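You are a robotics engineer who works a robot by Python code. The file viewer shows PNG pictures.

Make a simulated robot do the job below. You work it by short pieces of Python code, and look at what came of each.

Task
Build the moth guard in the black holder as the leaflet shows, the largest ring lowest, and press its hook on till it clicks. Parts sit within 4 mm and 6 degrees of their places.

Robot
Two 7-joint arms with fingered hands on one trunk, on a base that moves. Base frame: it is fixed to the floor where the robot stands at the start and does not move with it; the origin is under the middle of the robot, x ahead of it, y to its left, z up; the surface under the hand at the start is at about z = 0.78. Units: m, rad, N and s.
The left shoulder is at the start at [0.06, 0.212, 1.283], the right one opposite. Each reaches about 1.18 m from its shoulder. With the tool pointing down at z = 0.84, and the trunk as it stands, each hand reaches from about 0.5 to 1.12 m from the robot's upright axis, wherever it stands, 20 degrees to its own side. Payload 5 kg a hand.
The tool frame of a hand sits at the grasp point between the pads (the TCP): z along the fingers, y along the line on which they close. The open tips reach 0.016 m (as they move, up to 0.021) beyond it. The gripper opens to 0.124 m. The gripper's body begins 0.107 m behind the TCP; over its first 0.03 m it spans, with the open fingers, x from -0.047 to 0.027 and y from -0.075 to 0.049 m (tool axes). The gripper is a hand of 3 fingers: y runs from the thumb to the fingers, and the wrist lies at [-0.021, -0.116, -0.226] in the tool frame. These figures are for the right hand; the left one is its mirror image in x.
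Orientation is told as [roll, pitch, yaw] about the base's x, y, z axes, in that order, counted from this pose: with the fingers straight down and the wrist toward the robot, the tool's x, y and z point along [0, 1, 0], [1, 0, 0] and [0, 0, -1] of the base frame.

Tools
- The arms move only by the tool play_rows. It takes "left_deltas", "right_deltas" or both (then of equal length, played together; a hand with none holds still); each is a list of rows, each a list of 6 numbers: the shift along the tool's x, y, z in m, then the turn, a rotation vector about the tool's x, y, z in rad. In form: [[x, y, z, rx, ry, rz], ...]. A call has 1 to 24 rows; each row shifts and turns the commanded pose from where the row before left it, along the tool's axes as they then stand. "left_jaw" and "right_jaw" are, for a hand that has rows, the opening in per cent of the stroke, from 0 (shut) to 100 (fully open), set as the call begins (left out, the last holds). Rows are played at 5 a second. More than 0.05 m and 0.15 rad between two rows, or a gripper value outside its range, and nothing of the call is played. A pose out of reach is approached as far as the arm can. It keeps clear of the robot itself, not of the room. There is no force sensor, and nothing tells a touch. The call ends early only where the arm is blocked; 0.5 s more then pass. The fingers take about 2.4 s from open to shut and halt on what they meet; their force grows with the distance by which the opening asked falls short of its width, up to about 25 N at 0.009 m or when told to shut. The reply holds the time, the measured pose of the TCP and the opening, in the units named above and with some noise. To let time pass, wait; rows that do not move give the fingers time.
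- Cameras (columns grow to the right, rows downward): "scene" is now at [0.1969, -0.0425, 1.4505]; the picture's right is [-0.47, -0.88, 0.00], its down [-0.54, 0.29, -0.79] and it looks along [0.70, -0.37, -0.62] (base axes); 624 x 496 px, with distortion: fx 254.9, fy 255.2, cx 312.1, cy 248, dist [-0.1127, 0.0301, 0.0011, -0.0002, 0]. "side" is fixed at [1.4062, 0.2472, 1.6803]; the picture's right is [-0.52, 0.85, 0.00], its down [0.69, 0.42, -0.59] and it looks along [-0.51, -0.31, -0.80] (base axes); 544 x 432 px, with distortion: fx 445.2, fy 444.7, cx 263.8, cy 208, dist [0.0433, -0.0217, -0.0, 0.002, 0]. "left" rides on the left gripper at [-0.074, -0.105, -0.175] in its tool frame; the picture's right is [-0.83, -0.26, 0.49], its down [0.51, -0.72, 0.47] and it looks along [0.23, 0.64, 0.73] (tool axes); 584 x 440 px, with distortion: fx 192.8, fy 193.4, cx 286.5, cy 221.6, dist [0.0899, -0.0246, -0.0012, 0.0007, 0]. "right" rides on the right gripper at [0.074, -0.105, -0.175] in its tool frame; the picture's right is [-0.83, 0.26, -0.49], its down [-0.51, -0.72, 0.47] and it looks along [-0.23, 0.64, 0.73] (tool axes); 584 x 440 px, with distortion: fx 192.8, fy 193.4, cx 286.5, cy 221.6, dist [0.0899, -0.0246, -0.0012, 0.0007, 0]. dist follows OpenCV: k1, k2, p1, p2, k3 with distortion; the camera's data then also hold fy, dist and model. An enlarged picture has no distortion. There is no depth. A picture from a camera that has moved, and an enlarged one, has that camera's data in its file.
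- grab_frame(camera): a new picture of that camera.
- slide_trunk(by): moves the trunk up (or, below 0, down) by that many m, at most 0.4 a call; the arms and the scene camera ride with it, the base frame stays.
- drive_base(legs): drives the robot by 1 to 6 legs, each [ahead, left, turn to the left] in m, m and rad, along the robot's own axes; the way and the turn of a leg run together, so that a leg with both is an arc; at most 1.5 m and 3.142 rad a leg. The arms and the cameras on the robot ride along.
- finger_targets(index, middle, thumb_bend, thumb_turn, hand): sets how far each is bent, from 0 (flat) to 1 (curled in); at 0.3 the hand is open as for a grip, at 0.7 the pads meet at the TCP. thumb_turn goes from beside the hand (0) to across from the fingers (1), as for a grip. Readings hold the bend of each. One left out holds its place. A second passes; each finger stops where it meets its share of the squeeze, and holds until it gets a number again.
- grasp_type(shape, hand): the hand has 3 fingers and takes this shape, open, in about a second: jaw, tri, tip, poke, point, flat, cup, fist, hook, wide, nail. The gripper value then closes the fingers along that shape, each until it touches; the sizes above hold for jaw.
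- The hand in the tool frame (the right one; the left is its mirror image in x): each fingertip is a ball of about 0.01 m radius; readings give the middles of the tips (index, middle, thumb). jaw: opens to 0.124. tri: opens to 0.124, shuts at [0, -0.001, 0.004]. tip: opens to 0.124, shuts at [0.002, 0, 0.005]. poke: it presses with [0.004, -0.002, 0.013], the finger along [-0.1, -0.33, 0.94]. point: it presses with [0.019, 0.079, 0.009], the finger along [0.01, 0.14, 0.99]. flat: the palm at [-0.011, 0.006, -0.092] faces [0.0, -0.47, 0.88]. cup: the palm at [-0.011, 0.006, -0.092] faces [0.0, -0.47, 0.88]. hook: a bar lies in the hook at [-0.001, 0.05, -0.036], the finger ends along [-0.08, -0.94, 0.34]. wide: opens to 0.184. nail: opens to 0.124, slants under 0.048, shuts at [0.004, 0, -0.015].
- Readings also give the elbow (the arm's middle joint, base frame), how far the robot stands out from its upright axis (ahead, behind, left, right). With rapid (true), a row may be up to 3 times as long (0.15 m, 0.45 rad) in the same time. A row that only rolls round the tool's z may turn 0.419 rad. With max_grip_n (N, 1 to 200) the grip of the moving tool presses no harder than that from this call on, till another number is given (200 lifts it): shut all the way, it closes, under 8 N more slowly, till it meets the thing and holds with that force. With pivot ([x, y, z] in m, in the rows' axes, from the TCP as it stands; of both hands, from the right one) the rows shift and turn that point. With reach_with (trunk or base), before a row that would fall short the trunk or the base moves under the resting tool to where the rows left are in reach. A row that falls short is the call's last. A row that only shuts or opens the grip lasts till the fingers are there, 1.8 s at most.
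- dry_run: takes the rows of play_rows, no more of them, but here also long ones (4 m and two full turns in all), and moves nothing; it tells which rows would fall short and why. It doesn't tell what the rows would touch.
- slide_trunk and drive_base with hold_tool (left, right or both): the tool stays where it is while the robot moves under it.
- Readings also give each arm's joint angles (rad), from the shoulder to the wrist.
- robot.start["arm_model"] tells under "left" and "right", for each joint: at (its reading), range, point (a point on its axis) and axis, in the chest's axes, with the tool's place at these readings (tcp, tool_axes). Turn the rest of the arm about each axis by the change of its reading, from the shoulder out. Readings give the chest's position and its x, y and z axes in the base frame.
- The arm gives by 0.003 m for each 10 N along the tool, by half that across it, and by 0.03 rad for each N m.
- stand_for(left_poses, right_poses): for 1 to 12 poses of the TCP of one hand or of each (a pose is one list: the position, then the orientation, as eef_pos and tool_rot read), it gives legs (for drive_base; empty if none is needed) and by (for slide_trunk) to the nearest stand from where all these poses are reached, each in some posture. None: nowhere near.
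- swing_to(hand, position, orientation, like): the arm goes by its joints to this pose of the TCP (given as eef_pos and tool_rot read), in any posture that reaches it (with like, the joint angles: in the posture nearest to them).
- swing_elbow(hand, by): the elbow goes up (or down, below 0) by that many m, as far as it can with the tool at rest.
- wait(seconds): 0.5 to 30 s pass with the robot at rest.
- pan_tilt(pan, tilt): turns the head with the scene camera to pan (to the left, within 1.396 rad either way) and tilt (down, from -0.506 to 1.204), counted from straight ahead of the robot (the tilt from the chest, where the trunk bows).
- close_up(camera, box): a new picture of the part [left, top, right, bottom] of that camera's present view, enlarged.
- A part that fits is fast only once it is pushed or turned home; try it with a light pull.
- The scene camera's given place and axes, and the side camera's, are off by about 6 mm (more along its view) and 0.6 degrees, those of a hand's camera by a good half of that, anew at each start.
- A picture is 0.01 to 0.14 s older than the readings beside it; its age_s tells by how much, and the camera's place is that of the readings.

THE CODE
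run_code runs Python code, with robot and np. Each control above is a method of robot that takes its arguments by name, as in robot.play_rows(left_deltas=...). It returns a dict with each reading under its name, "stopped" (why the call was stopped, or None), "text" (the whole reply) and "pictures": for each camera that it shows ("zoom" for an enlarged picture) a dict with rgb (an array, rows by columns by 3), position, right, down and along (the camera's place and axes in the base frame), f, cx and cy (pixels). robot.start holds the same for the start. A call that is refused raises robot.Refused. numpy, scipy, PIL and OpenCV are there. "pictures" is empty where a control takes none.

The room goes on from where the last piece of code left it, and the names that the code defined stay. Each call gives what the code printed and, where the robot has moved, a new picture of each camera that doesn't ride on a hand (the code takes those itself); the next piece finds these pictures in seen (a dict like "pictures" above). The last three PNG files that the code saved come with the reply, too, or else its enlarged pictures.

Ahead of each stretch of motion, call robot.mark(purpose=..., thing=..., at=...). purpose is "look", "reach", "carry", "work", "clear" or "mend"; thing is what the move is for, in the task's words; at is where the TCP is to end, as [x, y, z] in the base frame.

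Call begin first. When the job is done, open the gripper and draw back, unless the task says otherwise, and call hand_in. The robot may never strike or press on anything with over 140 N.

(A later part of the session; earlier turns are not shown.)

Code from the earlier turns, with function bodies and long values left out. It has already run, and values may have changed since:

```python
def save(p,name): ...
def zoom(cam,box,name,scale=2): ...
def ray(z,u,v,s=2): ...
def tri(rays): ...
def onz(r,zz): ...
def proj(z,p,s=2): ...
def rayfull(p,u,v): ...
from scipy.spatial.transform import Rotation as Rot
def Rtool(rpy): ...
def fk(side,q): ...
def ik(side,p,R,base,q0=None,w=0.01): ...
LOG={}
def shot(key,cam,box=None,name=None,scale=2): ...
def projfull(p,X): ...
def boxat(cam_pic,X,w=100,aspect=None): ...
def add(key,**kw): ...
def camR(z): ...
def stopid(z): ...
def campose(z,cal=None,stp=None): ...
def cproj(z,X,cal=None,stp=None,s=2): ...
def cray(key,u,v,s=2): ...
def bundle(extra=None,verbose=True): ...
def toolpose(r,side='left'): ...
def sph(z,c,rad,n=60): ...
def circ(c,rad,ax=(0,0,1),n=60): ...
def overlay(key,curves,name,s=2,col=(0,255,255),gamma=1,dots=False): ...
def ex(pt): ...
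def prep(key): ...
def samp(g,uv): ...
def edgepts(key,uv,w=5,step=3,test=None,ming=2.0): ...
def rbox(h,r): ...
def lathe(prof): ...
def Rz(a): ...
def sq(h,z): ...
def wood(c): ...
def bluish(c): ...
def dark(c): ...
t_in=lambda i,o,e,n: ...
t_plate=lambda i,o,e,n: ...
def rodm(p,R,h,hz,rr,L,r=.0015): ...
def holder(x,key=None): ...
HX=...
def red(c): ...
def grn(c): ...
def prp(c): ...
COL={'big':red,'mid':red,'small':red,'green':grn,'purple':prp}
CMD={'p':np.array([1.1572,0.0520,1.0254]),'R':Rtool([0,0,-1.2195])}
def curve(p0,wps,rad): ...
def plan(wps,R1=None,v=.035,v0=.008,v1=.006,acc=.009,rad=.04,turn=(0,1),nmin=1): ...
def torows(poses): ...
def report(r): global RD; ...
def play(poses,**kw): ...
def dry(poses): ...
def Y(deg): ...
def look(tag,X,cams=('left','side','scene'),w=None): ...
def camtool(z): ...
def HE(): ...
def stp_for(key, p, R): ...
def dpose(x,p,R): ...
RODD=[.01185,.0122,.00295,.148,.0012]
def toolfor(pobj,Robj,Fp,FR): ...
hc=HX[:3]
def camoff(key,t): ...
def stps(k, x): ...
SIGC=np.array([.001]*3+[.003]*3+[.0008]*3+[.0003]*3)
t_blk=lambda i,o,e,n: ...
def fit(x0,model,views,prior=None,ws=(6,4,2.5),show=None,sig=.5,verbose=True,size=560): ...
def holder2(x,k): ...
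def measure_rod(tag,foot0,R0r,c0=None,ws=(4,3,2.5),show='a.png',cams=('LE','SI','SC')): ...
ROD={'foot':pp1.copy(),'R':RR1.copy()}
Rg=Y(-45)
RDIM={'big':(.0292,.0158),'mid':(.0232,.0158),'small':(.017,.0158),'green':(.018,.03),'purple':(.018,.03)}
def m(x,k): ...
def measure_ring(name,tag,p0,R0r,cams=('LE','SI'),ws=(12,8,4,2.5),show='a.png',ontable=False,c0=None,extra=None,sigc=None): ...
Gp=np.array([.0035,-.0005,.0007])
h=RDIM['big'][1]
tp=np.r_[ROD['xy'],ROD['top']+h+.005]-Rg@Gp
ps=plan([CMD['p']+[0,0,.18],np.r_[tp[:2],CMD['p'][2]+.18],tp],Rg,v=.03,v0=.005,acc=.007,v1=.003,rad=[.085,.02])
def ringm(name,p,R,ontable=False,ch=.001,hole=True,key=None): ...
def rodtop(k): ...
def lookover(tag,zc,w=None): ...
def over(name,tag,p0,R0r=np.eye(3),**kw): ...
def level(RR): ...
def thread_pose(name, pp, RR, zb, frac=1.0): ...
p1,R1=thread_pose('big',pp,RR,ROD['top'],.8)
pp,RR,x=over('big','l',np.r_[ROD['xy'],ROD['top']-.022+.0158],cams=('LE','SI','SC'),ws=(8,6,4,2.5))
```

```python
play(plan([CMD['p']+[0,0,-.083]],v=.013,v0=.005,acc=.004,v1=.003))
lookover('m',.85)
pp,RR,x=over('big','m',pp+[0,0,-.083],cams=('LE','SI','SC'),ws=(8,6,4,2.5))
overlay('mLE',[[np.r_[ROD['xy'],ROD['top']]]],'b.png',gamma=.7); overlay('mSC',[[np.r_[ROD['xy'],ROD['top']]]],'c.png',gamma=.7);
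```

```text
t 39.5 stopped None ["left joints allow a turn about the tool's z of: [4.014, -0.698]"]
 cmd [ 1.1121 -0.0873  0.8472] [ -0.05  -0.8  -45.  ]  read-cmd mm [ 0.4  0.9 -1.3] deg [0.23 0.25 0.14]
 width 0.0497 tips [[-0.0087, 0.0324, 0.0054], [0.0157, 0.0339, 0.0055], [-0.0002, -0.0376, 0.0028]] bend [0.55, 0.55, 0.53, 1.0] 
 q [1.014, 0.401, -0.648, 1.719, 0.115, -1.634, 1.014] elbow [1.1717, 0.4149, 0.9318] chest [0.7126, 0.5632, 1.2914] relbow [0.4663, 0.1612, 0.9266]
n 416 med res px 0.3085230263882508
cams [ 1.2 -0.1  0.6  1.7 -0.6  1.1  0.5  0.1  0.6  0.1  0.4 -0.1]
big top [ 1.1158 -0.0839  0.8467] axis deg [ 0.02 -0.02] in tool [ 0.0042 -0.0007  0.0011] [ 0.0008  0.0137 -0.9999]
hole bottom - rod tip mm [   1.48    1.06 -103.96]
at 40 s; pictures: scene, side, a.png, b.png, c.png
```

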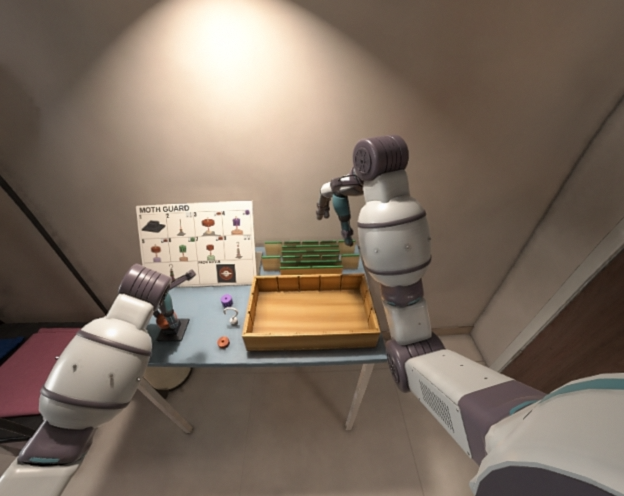

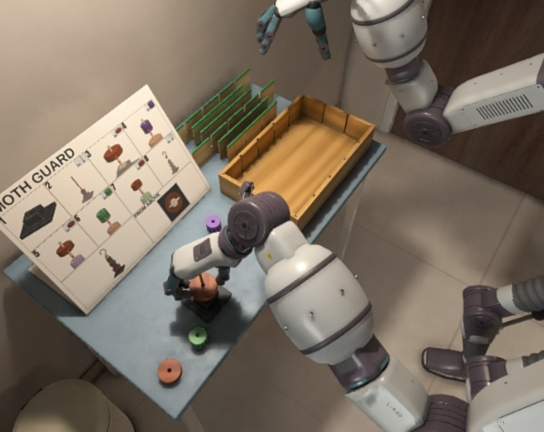

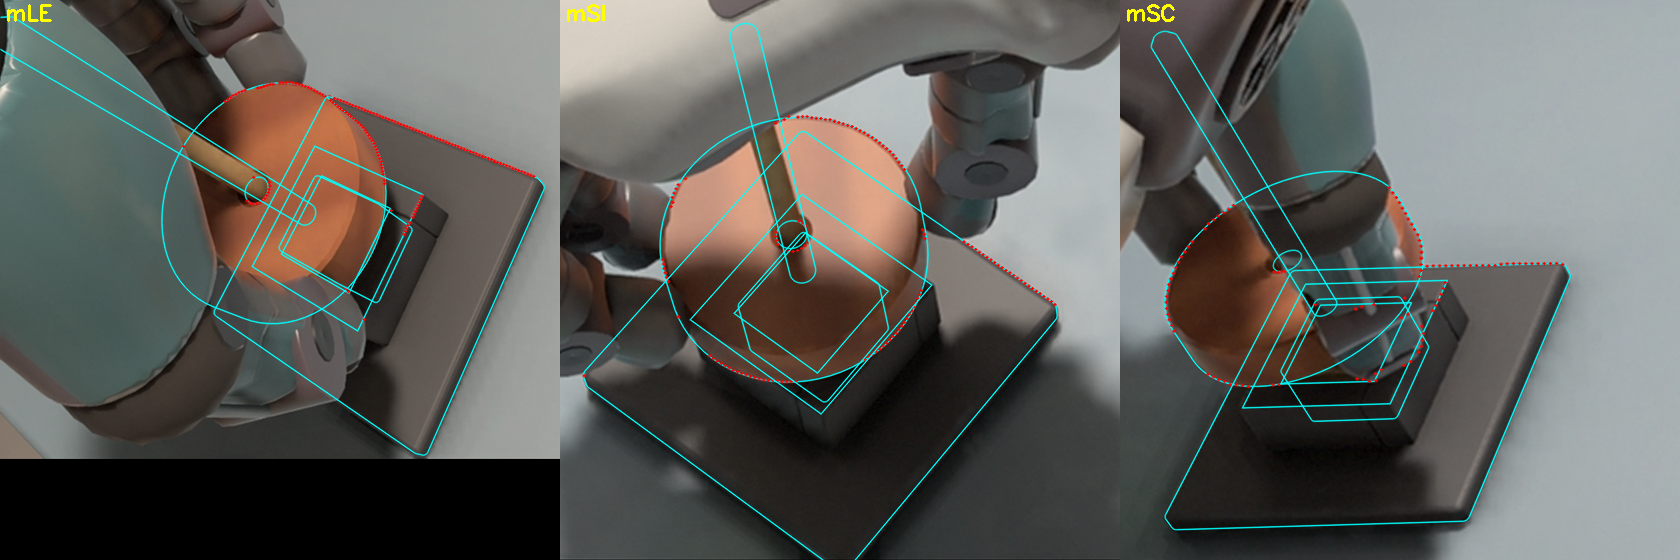

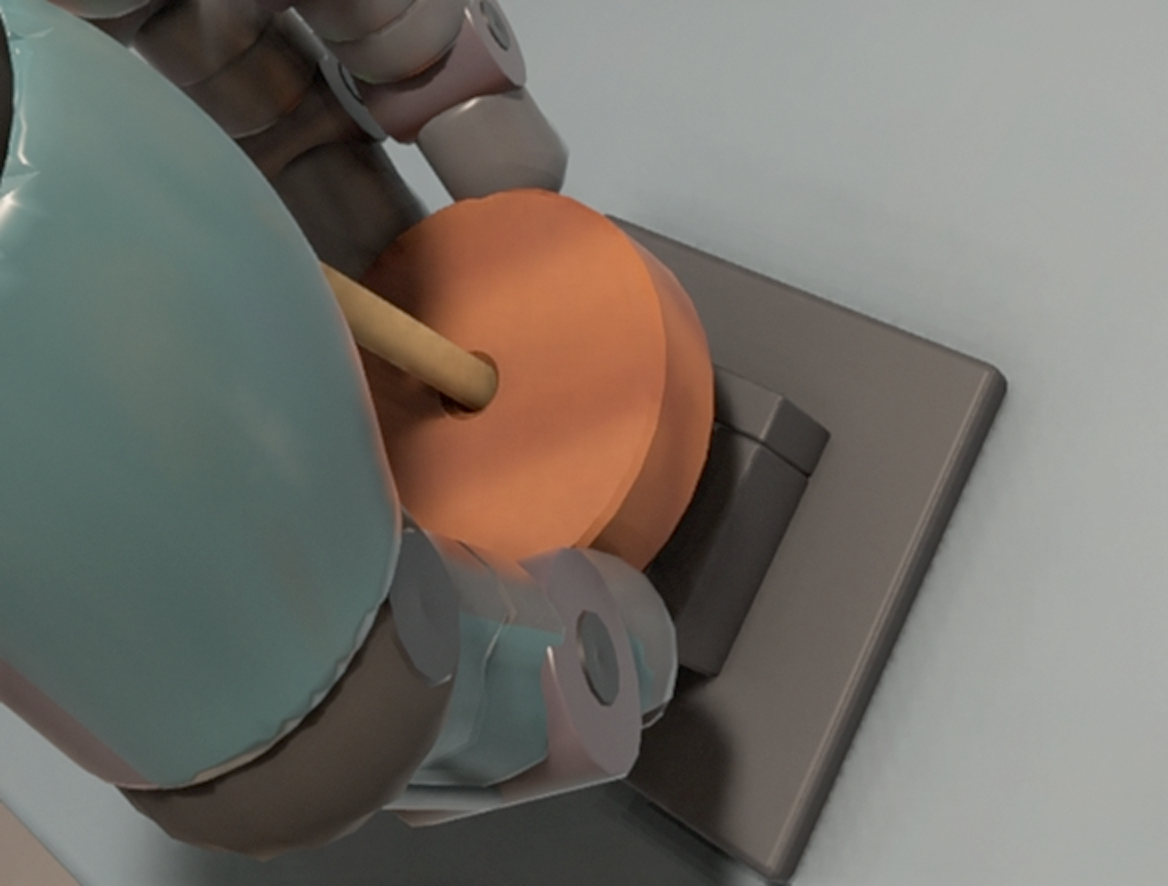

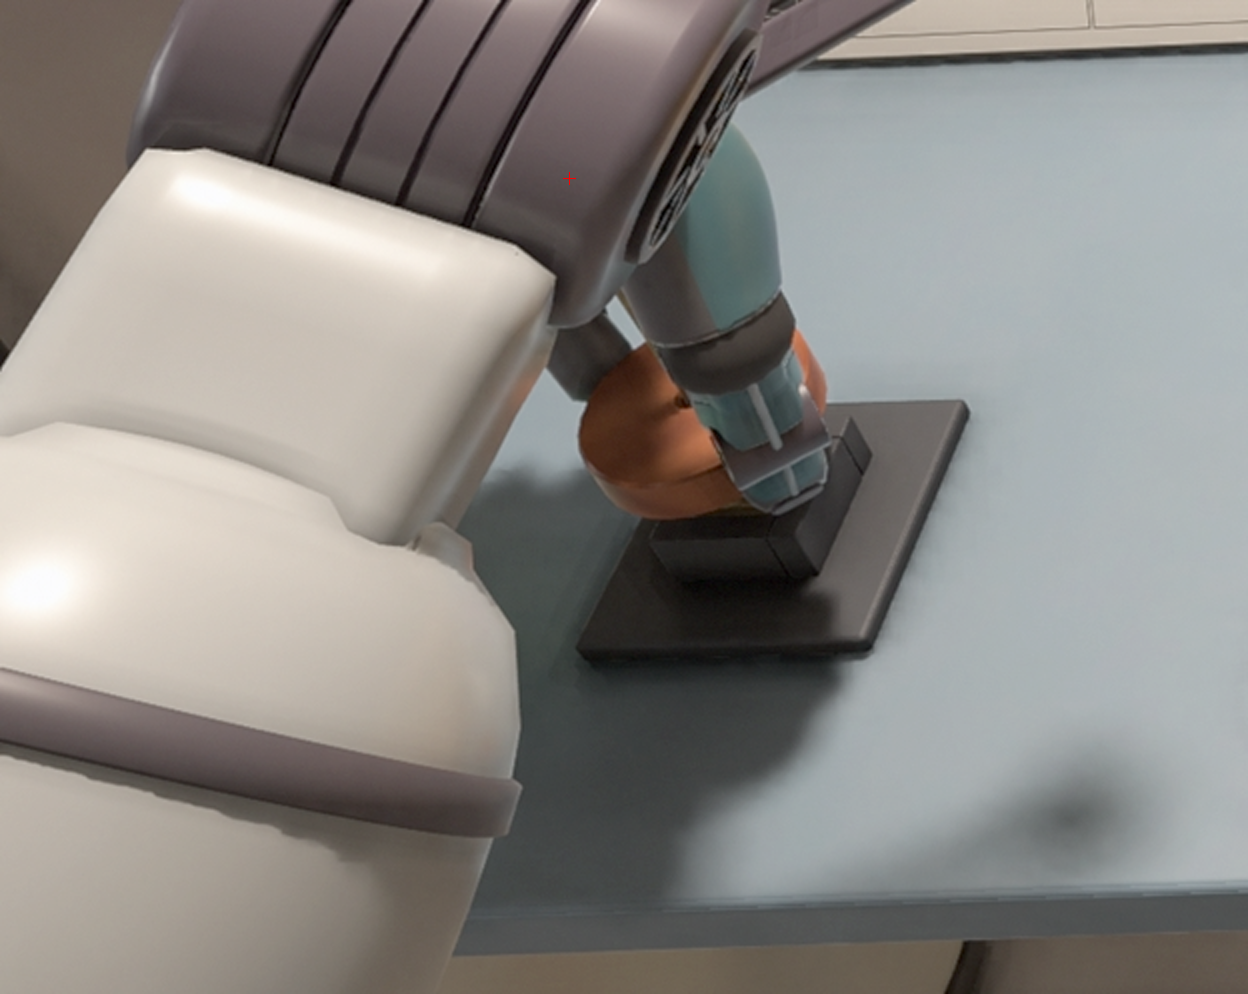

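```python
def T(*a):
    p,e=tri([cray(*q) for q in a]); return p,np.round(np.array(e)*1000,1)
print('stem base',T(('L1c',558,357),('S1b',949,598),('z4',657,403)))
print('hook tip',T(('L1c',460,310),('S1b',868,548),('z4',592,395),('L0b',505,458)))
print('box FL top',T(('S1b',1043,774),('z8',63,700),('L0b',230,779)))
print('box FR top',T(('S1b',1175,149),('z8',1097,432)))
white=lambda c:(c.min(1)>0.78*c.max(1))&(c[:,0]>=c[:,2]-2)
HK=[]
for k in('L1c','S1b','z4','L0b'): print(k,LOG[k]['f'])
```

```text
stem base (array([ 0.923 , -0.0948,  0.8035]), array([0.5, 0.5, 0.7]))
hook tip (array([ 0.9416, -0.0967,  0.8281]), array([0.3, 0.2, 0.3, 0.2]))
box FL top (array([0.8752, 0.0057, 0.8587]), array([1.3, 0.6, 0.8]))
box FR top (array([ 0.8584, -0.2243,  0.8564]), array([0.5, 0.5]))
L1c 806.5
S1b 1316.3
z4 2688.4
L0b 992.8
at 40 s; pictures: none, as the robot has not moved
```

```python
robot.mark(purpose='clear',thing='largest ring',at=[float(CMD['p'][0]),float(CMD['p'][1]),.96])
p1=CMD['p']+[-.001,-.0007,-.002]
play([(p1,CMD['R'].copy())]*2,left_jaw=55)
CMD['p']=CMD['p']+[.0008,.0005,0]
look('n',[hc+[.04,.04,0],hc-[.04,.04,0],hc+[.04,-.04,0],hc+[-.04,.04,0]],cams=('left','side'))
pp,RR,x=measure_ring('big','n',np.r_[ROD['xy'],ROD['base']+.0158],np.eye(3),extra=rodtop,ws=(8,6,4,2.5))
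```

```text
t 40.4 stopped None ["left joints allow a turn about the tool's z of: [4.014, -0.698]"]
 cmd [ 1.1111 -0.088   0.8452] [ -0.05  -0.8  -45.  ]  read-cmd mm [ 2.1  1.1 -1.2] deg [0.15 0.17 0.14]
 width 0.0531 tips [[-0.0096, 0.0349, 0.0045], [0.016, 0.0362, 0.0052], [0.0003, -0.0389, 0.0031]] bend [0.54, 0.53, 0.53, 1.0] 
 q [1.019, 0.407, -0.663, 1.714, 0.12, -1.627, 1.026] elbow [1.1757, 0.4131, 0.9323] chest [0.7125, 0.5633, 1.2915] relbow [0.4689, 0.1596, 0.9239]
n 425 med res px 0.25824755186899395
cams [-0.8 -0.7  0.3  2.4 -0.6 -2.7 -0.   0.  -0.   0.1  0.3 -0. ]
big top [ 1.1136 -0.085   0.827 ] axis deg [-1.17  0.15] in tool [ 0.004  -0.0008  0.0185] [-0.0114 -0.0035 -0.9999]
at 41 s; pictures: scene, side, a.png
```

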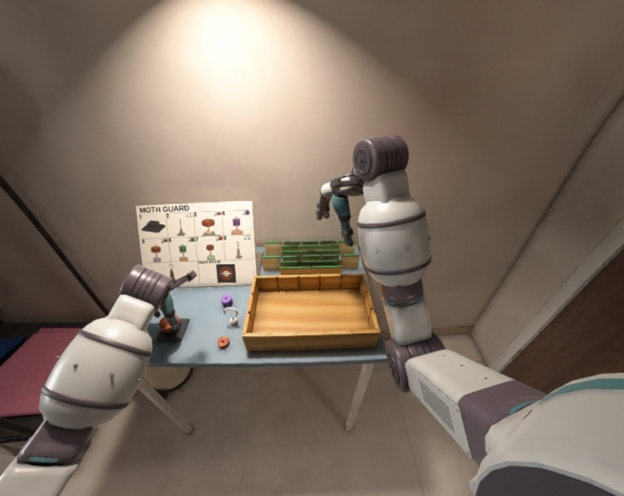

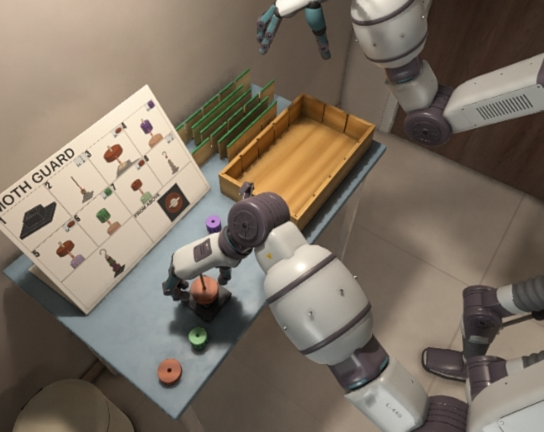

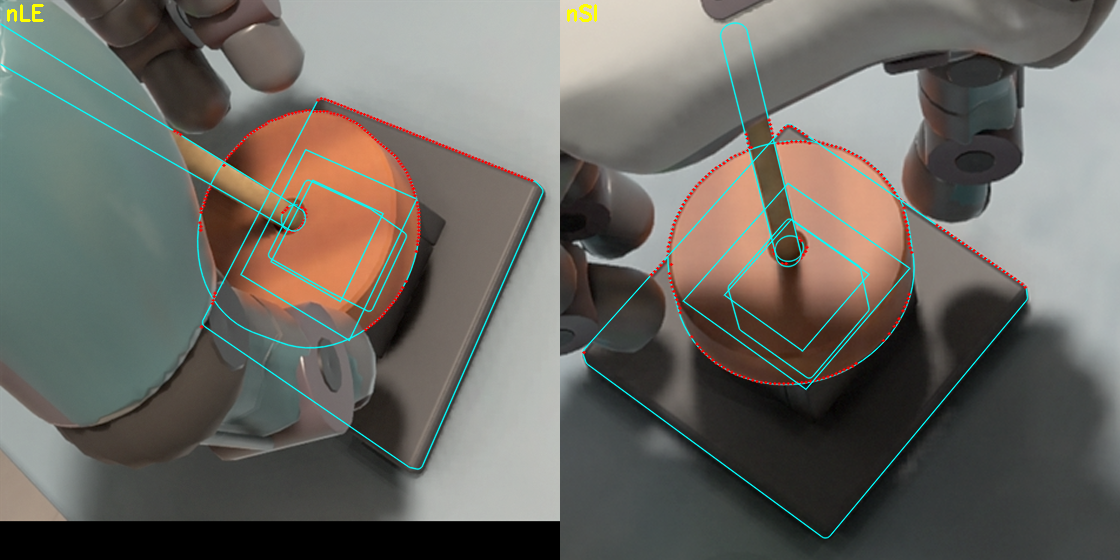

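```python
OBJ={'purple':np.array([.9549,-.1771,.8095]),'mid':np.array([1.2792,-.0527,.7953]),'green':np.array([1.1980,-.0424,.8095]),'small':np.array([.9456,-.0232,.7953])}
def around(c,r=.035): return [c+[r,r,0],c-[r,r,0],c+[r,-r,0],c+[-r,r,0],c+[0,0,-.03]]
def locate(name,tag,cams=('left','side'),show='a.png'):
    c=OBJ[name]; look(tag,around(c),cams=cams)
    def m(x,k): return ringm(name,c,np.eye(3),True),stps(k,x)
    x=fit(np.zeros(12),m,[tag+q[:2].upper() for q in cams],prior=lambda x:x/SIGC*3,ws=(14,9,5,2.5),show=show); print((x*1000).round(1))
    pt_,Rt_=dpose(x,CMD['p'],CMD['R']); print(name,'in tool',Rt_.T@(c-pt_)); return pt_
Rg=Y(-47)
tgt=OBJ['purple']-Rg@[.0038,0,-.002]
ps=plan([np.r_[CMD['p'][:2],.975],np.r_[tgt[:2],.955],tgt],Rg,v=.034,v1=.004,acc=.008,rad=[.045,.07],turn=(.3,.7)); dry(ps)
robot.mark(purpose='reach',thing='purple capsule',at=tgt.tolist())
play(ps,left_jaw=47)
pt_=locate('purple','o')
overlay('oLE',[],'b.png',gamma=.7);
```

```text
17 rows; every row is in reach
left fingertips at the last pose, as now bent (base frame): [[0.974, -0.216, 0.801], [0.993, -0.2, 0.801], [0.922, -0.148, 0.802]]
t 44.5 stopped None ["left joints allow a turn about the tool's z of: [2.793, -1.396]"]
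 cmd [ 0.9521 -0.1797  0.8075] [  0.   0. -47.]  read-cmd mm [ 0.1  0.1 -1.5] deg [0.12 0.04 0.19]
 width 0.0584 tips [[-0.0091, 0.0389, 0.0049], [0.016, 0.0388, 0.0054], [0.0002, -0.0411, 0.0039]] bend [0.51, 0.51, 0.51, 1.0] 
 q [1.194, 0.175, -0.939, 1.422, 0.106, -1.583, 1.22] elbow [1.0914, 0.3076, 0.963] chest [0.7125, 0.5631, 1.291] relbow [0.4693, 0.157, 0.9228]
n 127 med res px 0.23951793402460453
[-1.  -0.8  0.  -0.5  0.4 -0.   0.   0.   0.  -0.1 -0.2  0.1]
purple in tool [ 0.0051  0.0001 -0.002 ]
at 44 s; pictures: scene, side, a.png, b.png
```

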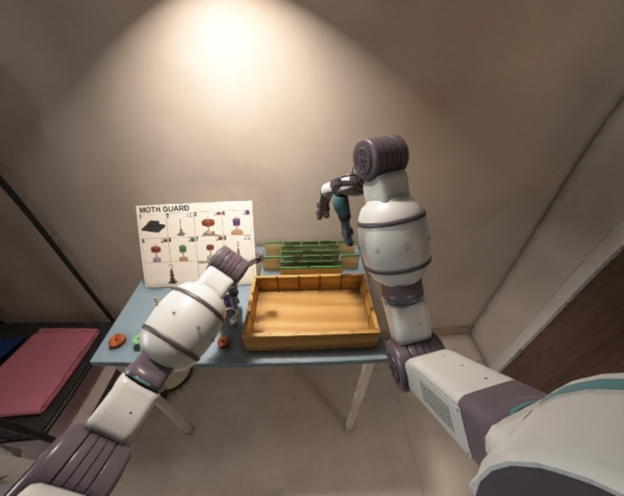

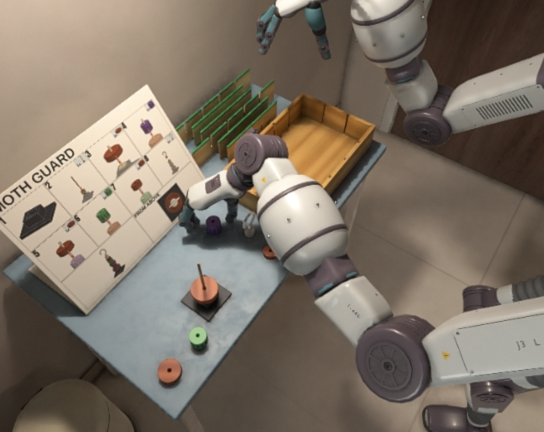

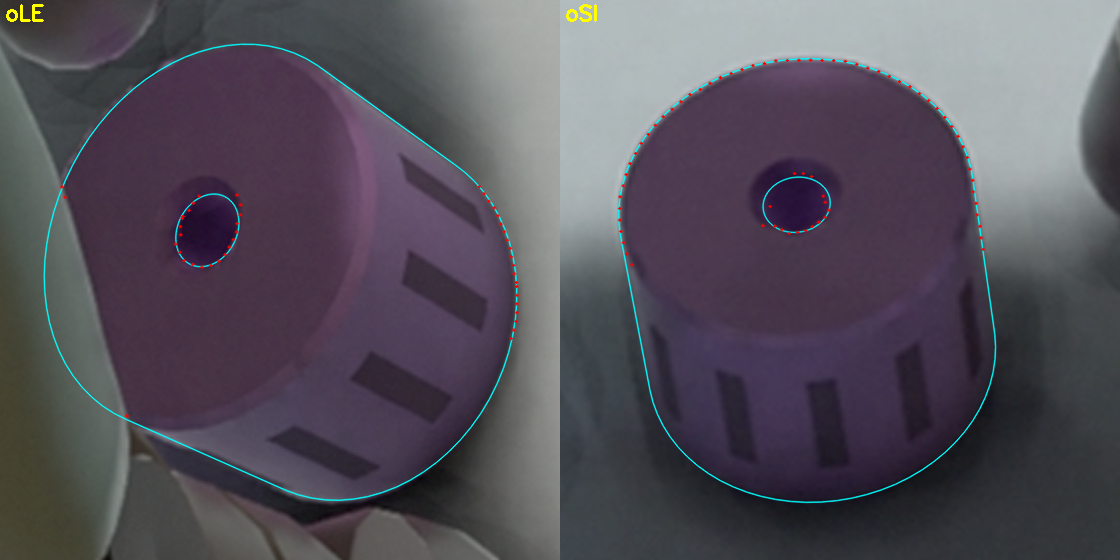

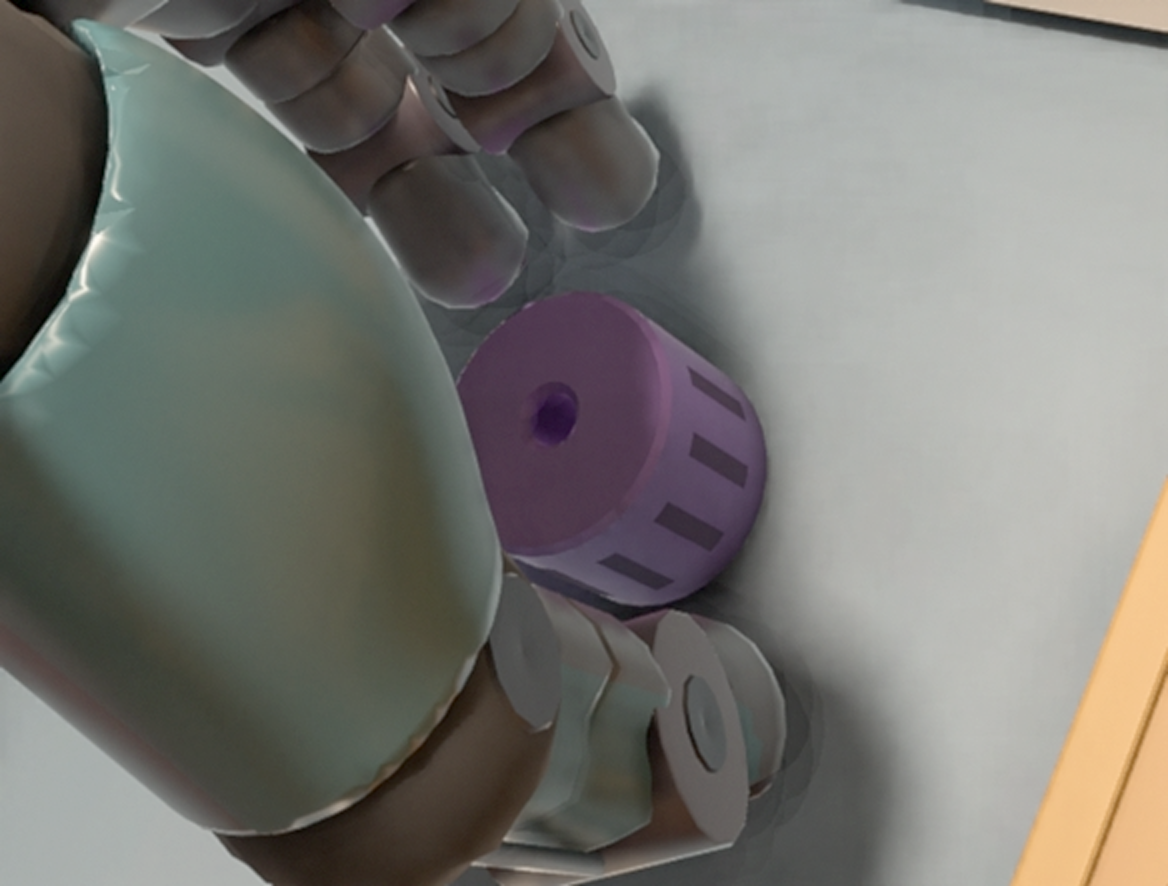

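```python
CMD['p']=pt_.copy()
play([(CMD['p']+Rg@[.0012,-.0004,0],Rg)]*3,left_jaw=0,max_grip_n=7.5)
def tipcheck(tag,cams=('side',),zlow=.85):
    tip=np.r_[ROD['xy'],ROD['top']]; look(tag,[tip,hc+[.04,.04,-.02],hc-[.04,.04,.02],hc+[.04,-.04,-.02],hc+[-.04,.04,-.02]],cams=cams)
    def m(x,k):
        cl=lathe([(.00295,-.014),(.00295,-.002),(.0018,0)])+tip+np.r_[x[:2],0]
        dn=np.diff(cproj(LOG[k],np.array([tip,tip-[0,0,.01]]),s=1),axis=0)[0]; dn/=np.linalg.norm(dn)
        mm={'rod':(cl,lambda i,o,e,n:(n@dn<.3)&(np.linalg.norm(i-o,axis=1)>20))}; mm['plate']=holder(HX,k)['plate']
        return mm,stps(k,x[2:])
    x=fit(np.zeros(14),m,[tag+q[:2].upper() for q in cams],prior=lambda x:x/np.r_[.003,.003,SIGC]*3,ws=(6,4,2.5),show='b.png'); print('tip shift mm',(x[:2]*1000).round(2),(x[2:]*1000).round(1)); return x[:2]
tipcheck('p')
look('q',around(OBJ['purple']),cams=('left','side'))
pp,RR,x=measure_ring('purple','q',OBJ['purple'],np.eye(3),sigc=SIGC*.4)
```

```text
t 45.5 stopped None ["left joints allow a turn about the tool's z of: [2.793, -1.396]"]
 cmd [ 0.9517 -0.1794  0.8075] [  0.   0. -47.]  read-cmd mm [ 0.7  0.2 -0.8] deg [0.12 0.04 0.3 ]
 width 0.0369 tips [[-0.0097, 0.026, 0.0049], [0.0156, 0.0273, 0.0057], [0.0, -0.032, 0.0041]] bend [0.59, 0.59, 0.56, 1.0] 
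 q [1.194, 0.18, -0.937, 1.428, 0.106, -1.585, 1.218] elbow [1.0927, 0.3073, 0.9658] chest [0.7127, 0.5631, 1.291] relbow [0.4693, 0.157, 0.9228]
n 92 med res px 0.0968532404144753
tip shift mm [-0.54  0.12] [-0.  -0.   0.   0.   0.   0.  -0.  -0.  -0.   0.1  0.1 -0.1]
n 240 med res px 0.3690754885944898
cams [ 0.2  0.  -0.2 -0.1  0.   0.   0.  -0.  -0.  -0.  -0.   0. ]
purple top [ 0.9544 -0.1772  0.8086] axis deg [0.17 0.16] in tool [ 0.0033  0.0002 -0.0012] [ 0.0041 -0.     -1.    ]
at 46 s; pictures: scene, side, b.png, a.png
```

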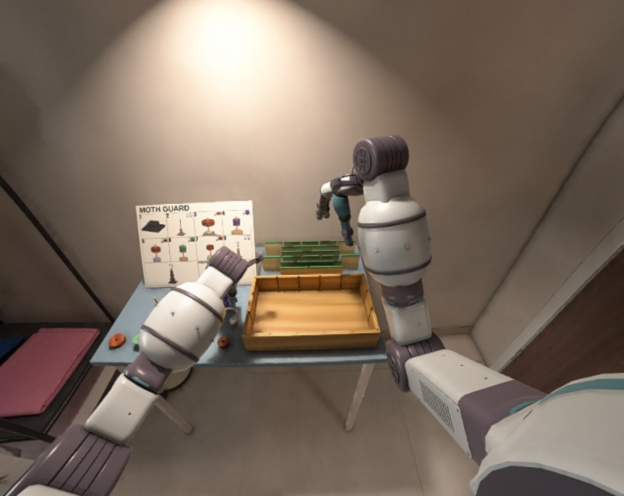

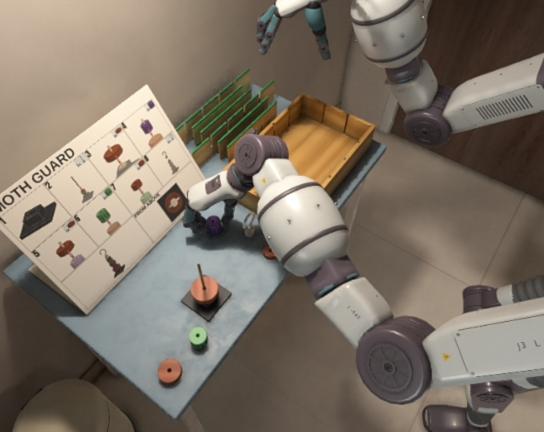

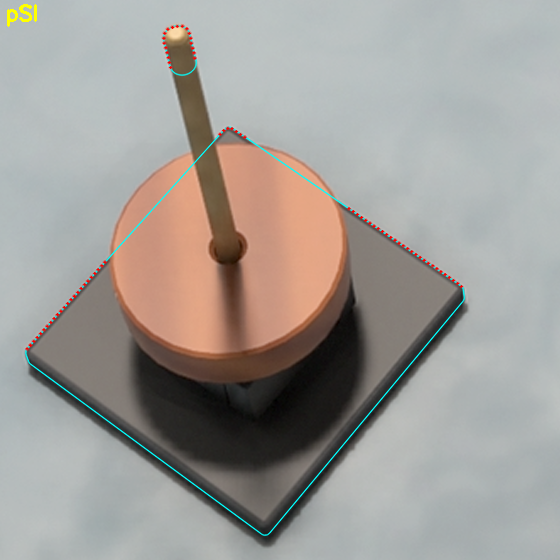

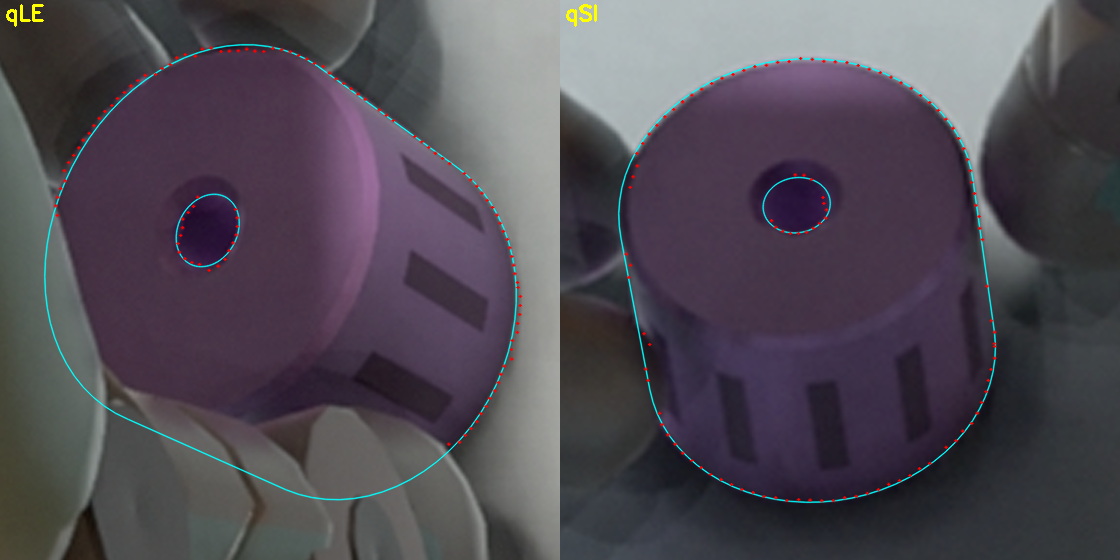

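```python
play([(CMD['p'].copy(),CMD['R'].copy())]*2,left_jaw=0)
look('q',around(OBJ['purple']),cams=('left','side'))
pp,RR,x=measure_ring('purple','q',OBJ['purple'],np.eye(3),sigc=SIGC*.4)
```

```text
t 46.6 stopped None ["left joints allow a turn about the tool's z of: [2.793, -1.396]"]
 cmd [ 0.9517 -0.1794  0.8075] [  0.   0. -47.]  read-cmd mm [ 0.7  0.2 -1.1] deg [0.12 0.04 0.3 ]
 width 0.0261 tips [[-0.0086, 0.0205, 0.0053], [0.0159, 0.0207, 0.0049], [0.0004, -0.0271, 0.0038]] bend [0.63, 0.63, 0.6, 1.0] 
 q [1.192, 0.178, -0.937, 1.428, 0.106, -1.585, 1.218] elbow [1.0927, 0.3073, 0.9658] chest [0.7126, 0.5632, 1.291] relbow [0.4693, 0.157, 0.9228]
n 225 med res px 0.3040866421853181
cams [ 0.1 -0.1 -0.1 -0.   0.1 -0.  -0.   0.   0.  -0.   0.   0. ]
purple top [ 0.9543 -0.1761  0.8087] axis deg [0.52 0.21] in tool [ 0.0041 -0.0008 -0.0012] [ 0.009   0.0035 -1.    ]
at 47 s; pictures: scene, side, a.png
```

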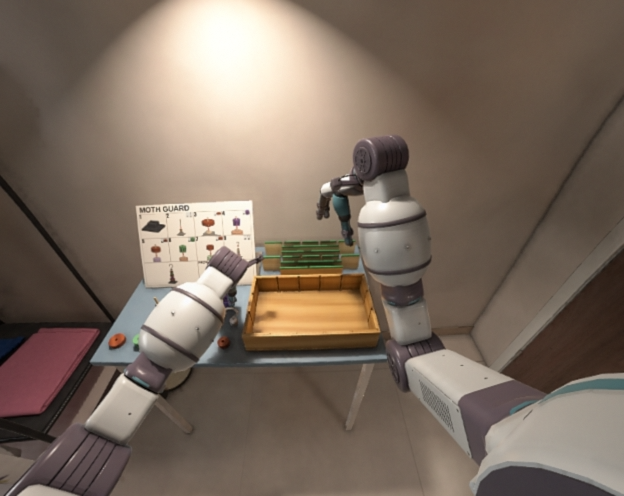

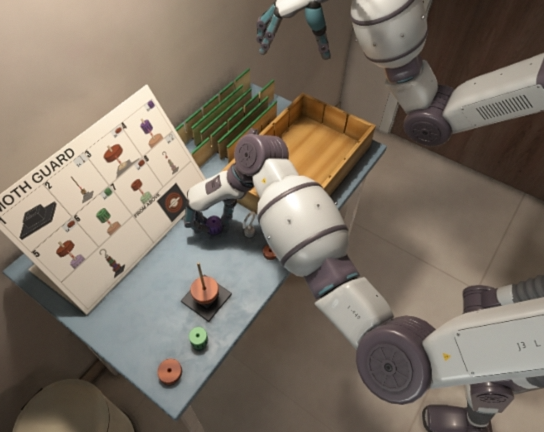

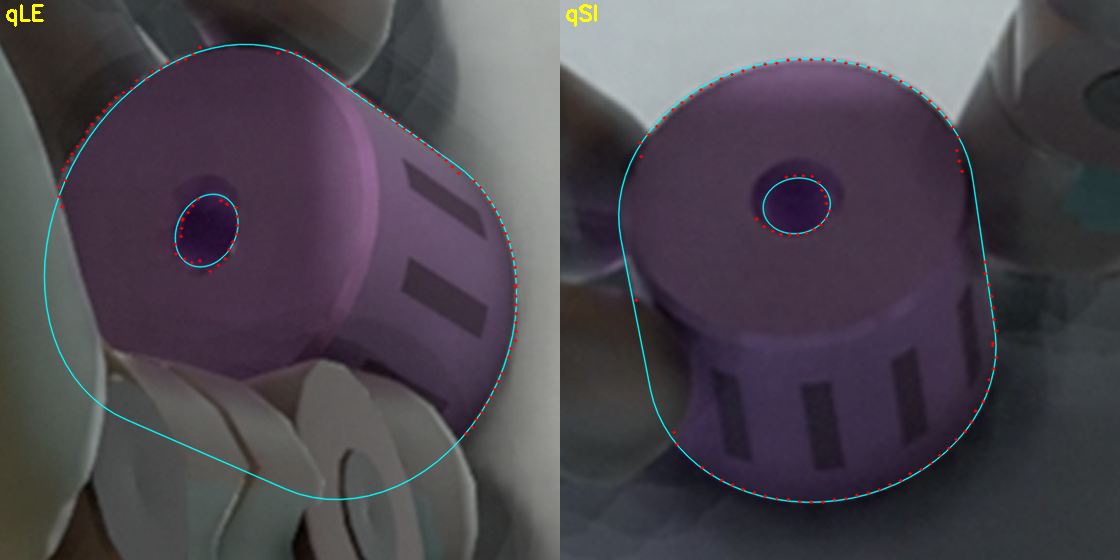

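```python
ROD['xy']=np.array([1.1140,-.0850])
def carry(name,Gp,R1,thing,seat,rad=(.085,.02),turn=(.25,.85),lift=.017):
    h=RDIM[name][1]
    tp=np.r_[ROD['xy'],ROD['top']+h+.005]-R1@Gp; zt=tp[2]+lift
    ps=plan([np.r_[CMD['p'][:2],zt],np.r_[tp[:2],zt],tp],R1,v=.03,v0=.005,acc=.007,v1=.003,rad=list(rad),turn=turn); dry(ps)
    robot.mark(purpose='carry',thing=thing,at=(np.r_[ROD['xy'],seat+h]-R1@Gp).tolist())
    play(ps)
Gp=np.array([.004,-.0009,-.0018])
carry('purple',Gp,Y(-45),'purple capsule onto the rod',.827)
lookover('r',.965)
pp,RR,x=over('purple','r',CMD['p']+CMD['R']@Gp,cams=('LE','SI','SC'),ws=(10,7,4,2.5))
```

```text
16 rows; every row is in reach
left fingertips at the last pose, as now bent (base frame): [[1.121, -0.108, 0.962], [1.139, -0.091, 0.962], [1.094, -0.068, 0.963]]
t 50.1 stopped None ["left joints allow a turn about the tool's z of: [4.189, -0.349]"]
 cmd [ 1.1118 -0.0885  0.9681] [  0.   0. -45.]  read-cmd mm [ 0.5  2.4 -1.3] deg [ 0.2  -0.04  0.25]
 width 0.0246 tips [[-0.0086, 0.0205, 0.0053], [0.0159, 0.0207, 0.0049], [0.0004, -0.0271, 0.0038]] bend [0.63, 0.63, 0.6, 1.0] 
 q [1.251, 0.503, -0.775, 1.799, 0.346, -1.801, 1.114] elbow [1.2307, 0.3718, 1.016] chest [0.7127, 0.5631, 1.2912] relbow [0.4674, 0.1601, 0.9238]
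n 495 med res px 0.2085944303662579
cams [-0.7  0.5 -0.4  4.9 -1.4  1.  -0.2 -0.4  0.5  0.2  0.2 -0.1]
purple top [ 1.1119 -0.0844  0.9706] axis deg [-0.64 -0.3 ] in tool [ 0.0031 -0.002  -0.0029] [-0.0072 -0.0067 -1.    ]
hole bottom - rod tip mm [-1.8   0.72  5.72]
at 50 s; pictures: scene, side, a.png
```

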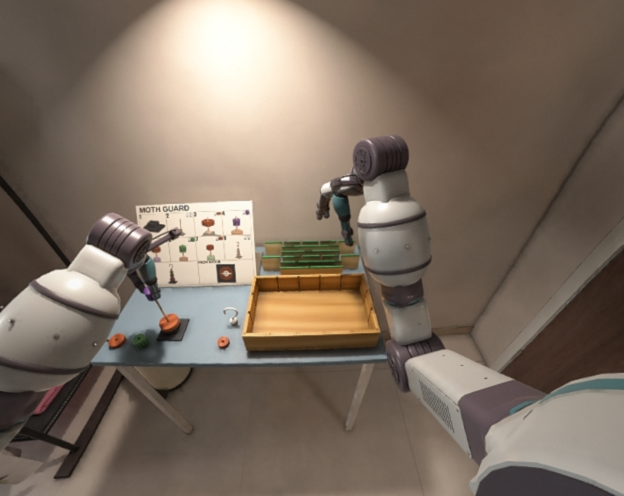

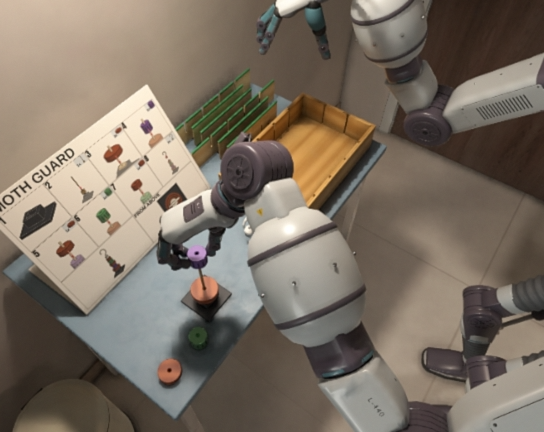

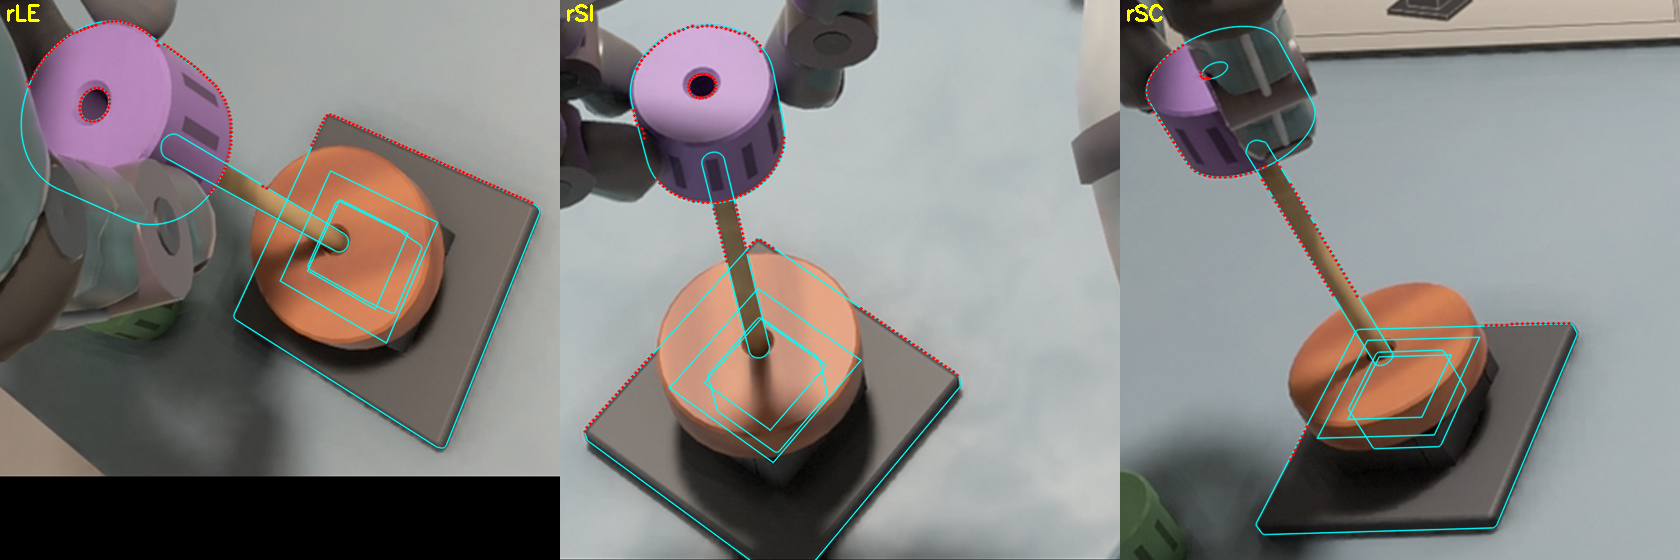

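```python
p1,R1=thread_pose('purple',pp,RR,ROD['top'],.6)
play([(p1+[0,0,d],R1) for d in(.0035,.0015,0,-.002,-.005,-.009)])
lookover('s',.95)
pp,RR,x=over('purple','s',np.r_[ROD['xy'],ROD['top']-.009+.03],cams=('LE','SI','SC'),ws=(8,6,4,2.5))
```

```text
t 51.7 stopped None ["left joints allow a turn about the tool's z of: [4.014, -1.745]"]
 cmd [ 1.1138 -0.0891  0.9534] [ -0.4    0.15 -45.  ]  read-cmd mm [1.3 0.4 0.5] deg [-0.02  0.06  0.08]
 width 0.0246 tips [[-0.0086, 0.0205, 0.0053], [0.0159, 0.0207, 0.0049], [0.0004, -0.0271, 0.0038]] bend [0.63, 0.63, 0.6, 1.0] 
 q [1.232, 0.504, -0.771, 1.789, 0.339, -1.768, 1.117] elbow [1.2328, 0.3755, 1.0095] chest [0.7126, 0.5631, 1.2912] relbow [0.4674, 0.1601, 0.9238]
n 471 med res px 0.20074010029347988
cams [-0.5 -0.3 -0.2 -0.5 -0.1  0.1 -0.1 -0.3  0.3  0.   0.3 -0.1]
purple top [ 1.1145 -0.0857  0.9556] axis deg [0.02 0.97] in tool [ 0.0034 -0.0017 -0.0024] [ 0.005  -0.0138 -0.9999]
hole bottom - rod tip mm [ 0.49 -1.2  -9.33]
at 52 s; pictures: scene, side, a.png
```

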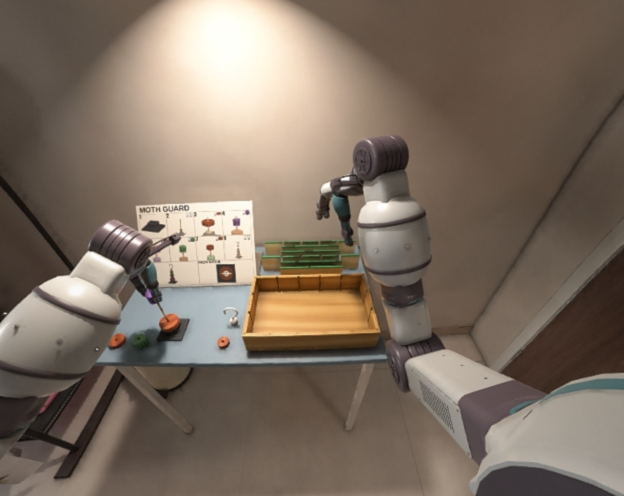

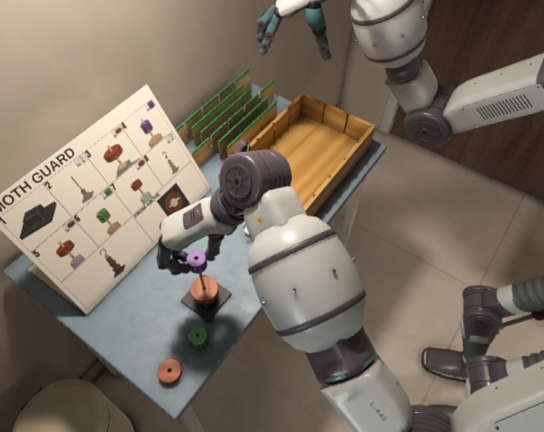

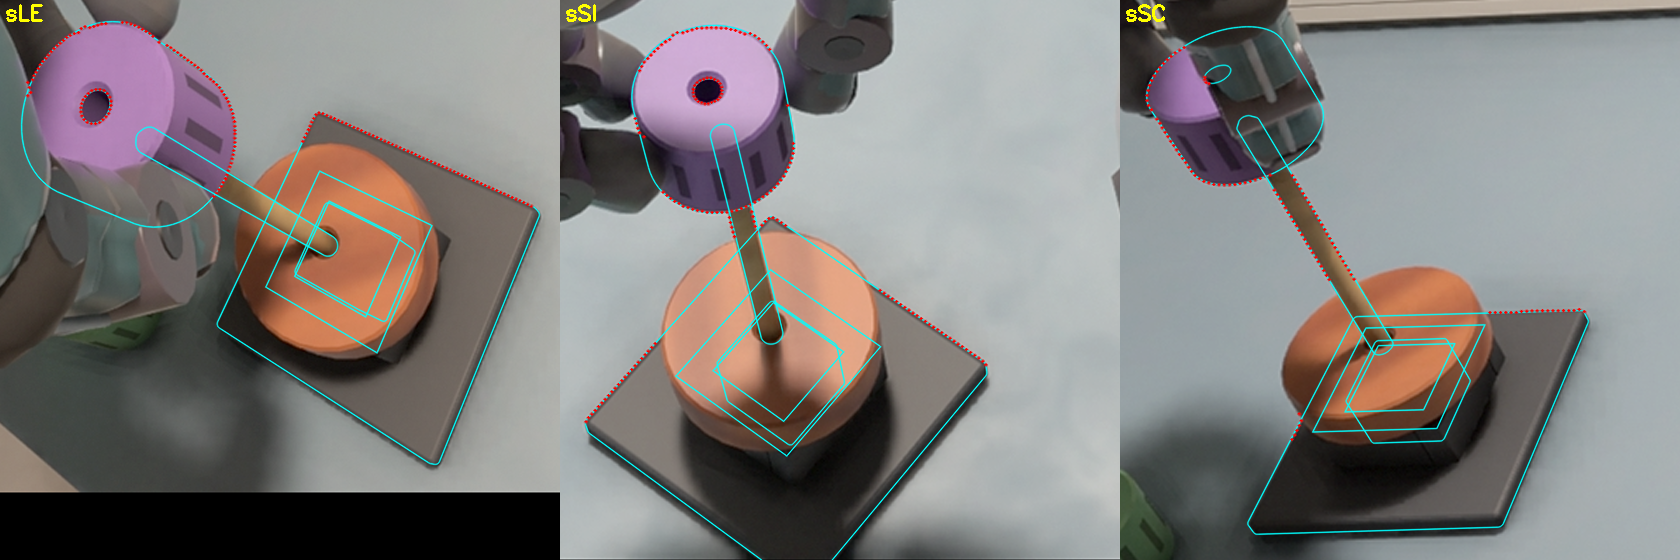

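```python
dz=.8275-(pp[2]-.03)
play(plan([CMD['p']+[-.0011,.0004,dz]],v=.014,v0=.005,acc=.004,v1=.002))
lookover('t',.86)
pp,RR,x=over('purple','t',np.r_[ROD['xy'],.8575],cams=('LE','SI','SC'),ws=(8,6,4,2.5))
```

```text
t 54.2 stopped None ["left joints allow a turn about the tool's z of: [4.014, -0.698]"]
 cmd [ 1.1127 -0.0887  0.8553] [ -0.4    0.15 -45.  ]  read-cmd mm [ 1.1 -0.1 -1.6] deg [-0.02  0.14  0.2 ]
 width 0.0246 tips [[-0.0086, 0.0205, 0.0053], [0.0159, 0.0207, 0.0049], [0.0004, -0.0271, 0.0038]] bend [0.63, 0.63, 0.6, 1.0] 
 q [1.133, 0.51, -0.827, 1.717, 0.269, -1.611, 1.164] elbow [1.2189, 0.4041, 0.98] chest [0.7136, 0.563, 1.2919] relbow [0.4687, 0.158, 0.9251]
n 432 med res px 0.31743524242679655
cams [ 0.2 -1.2 -2.3  1.7  2.1  3.7 -1.  -0.2 -0.5 -0.1  0.5 -0.2]
purple top [ 1.1138 -0.0863  0.8555] axis deg [-0.33 -0.25] in tool [ 0.0031 -0.0019 -0.0025] [-0.0144 -0.0063 -0.9999]
hole bottom - rod tip mm [  -0.02   -1.19 -109.36]
at 54 s; pictures: scene, side, a.png
```

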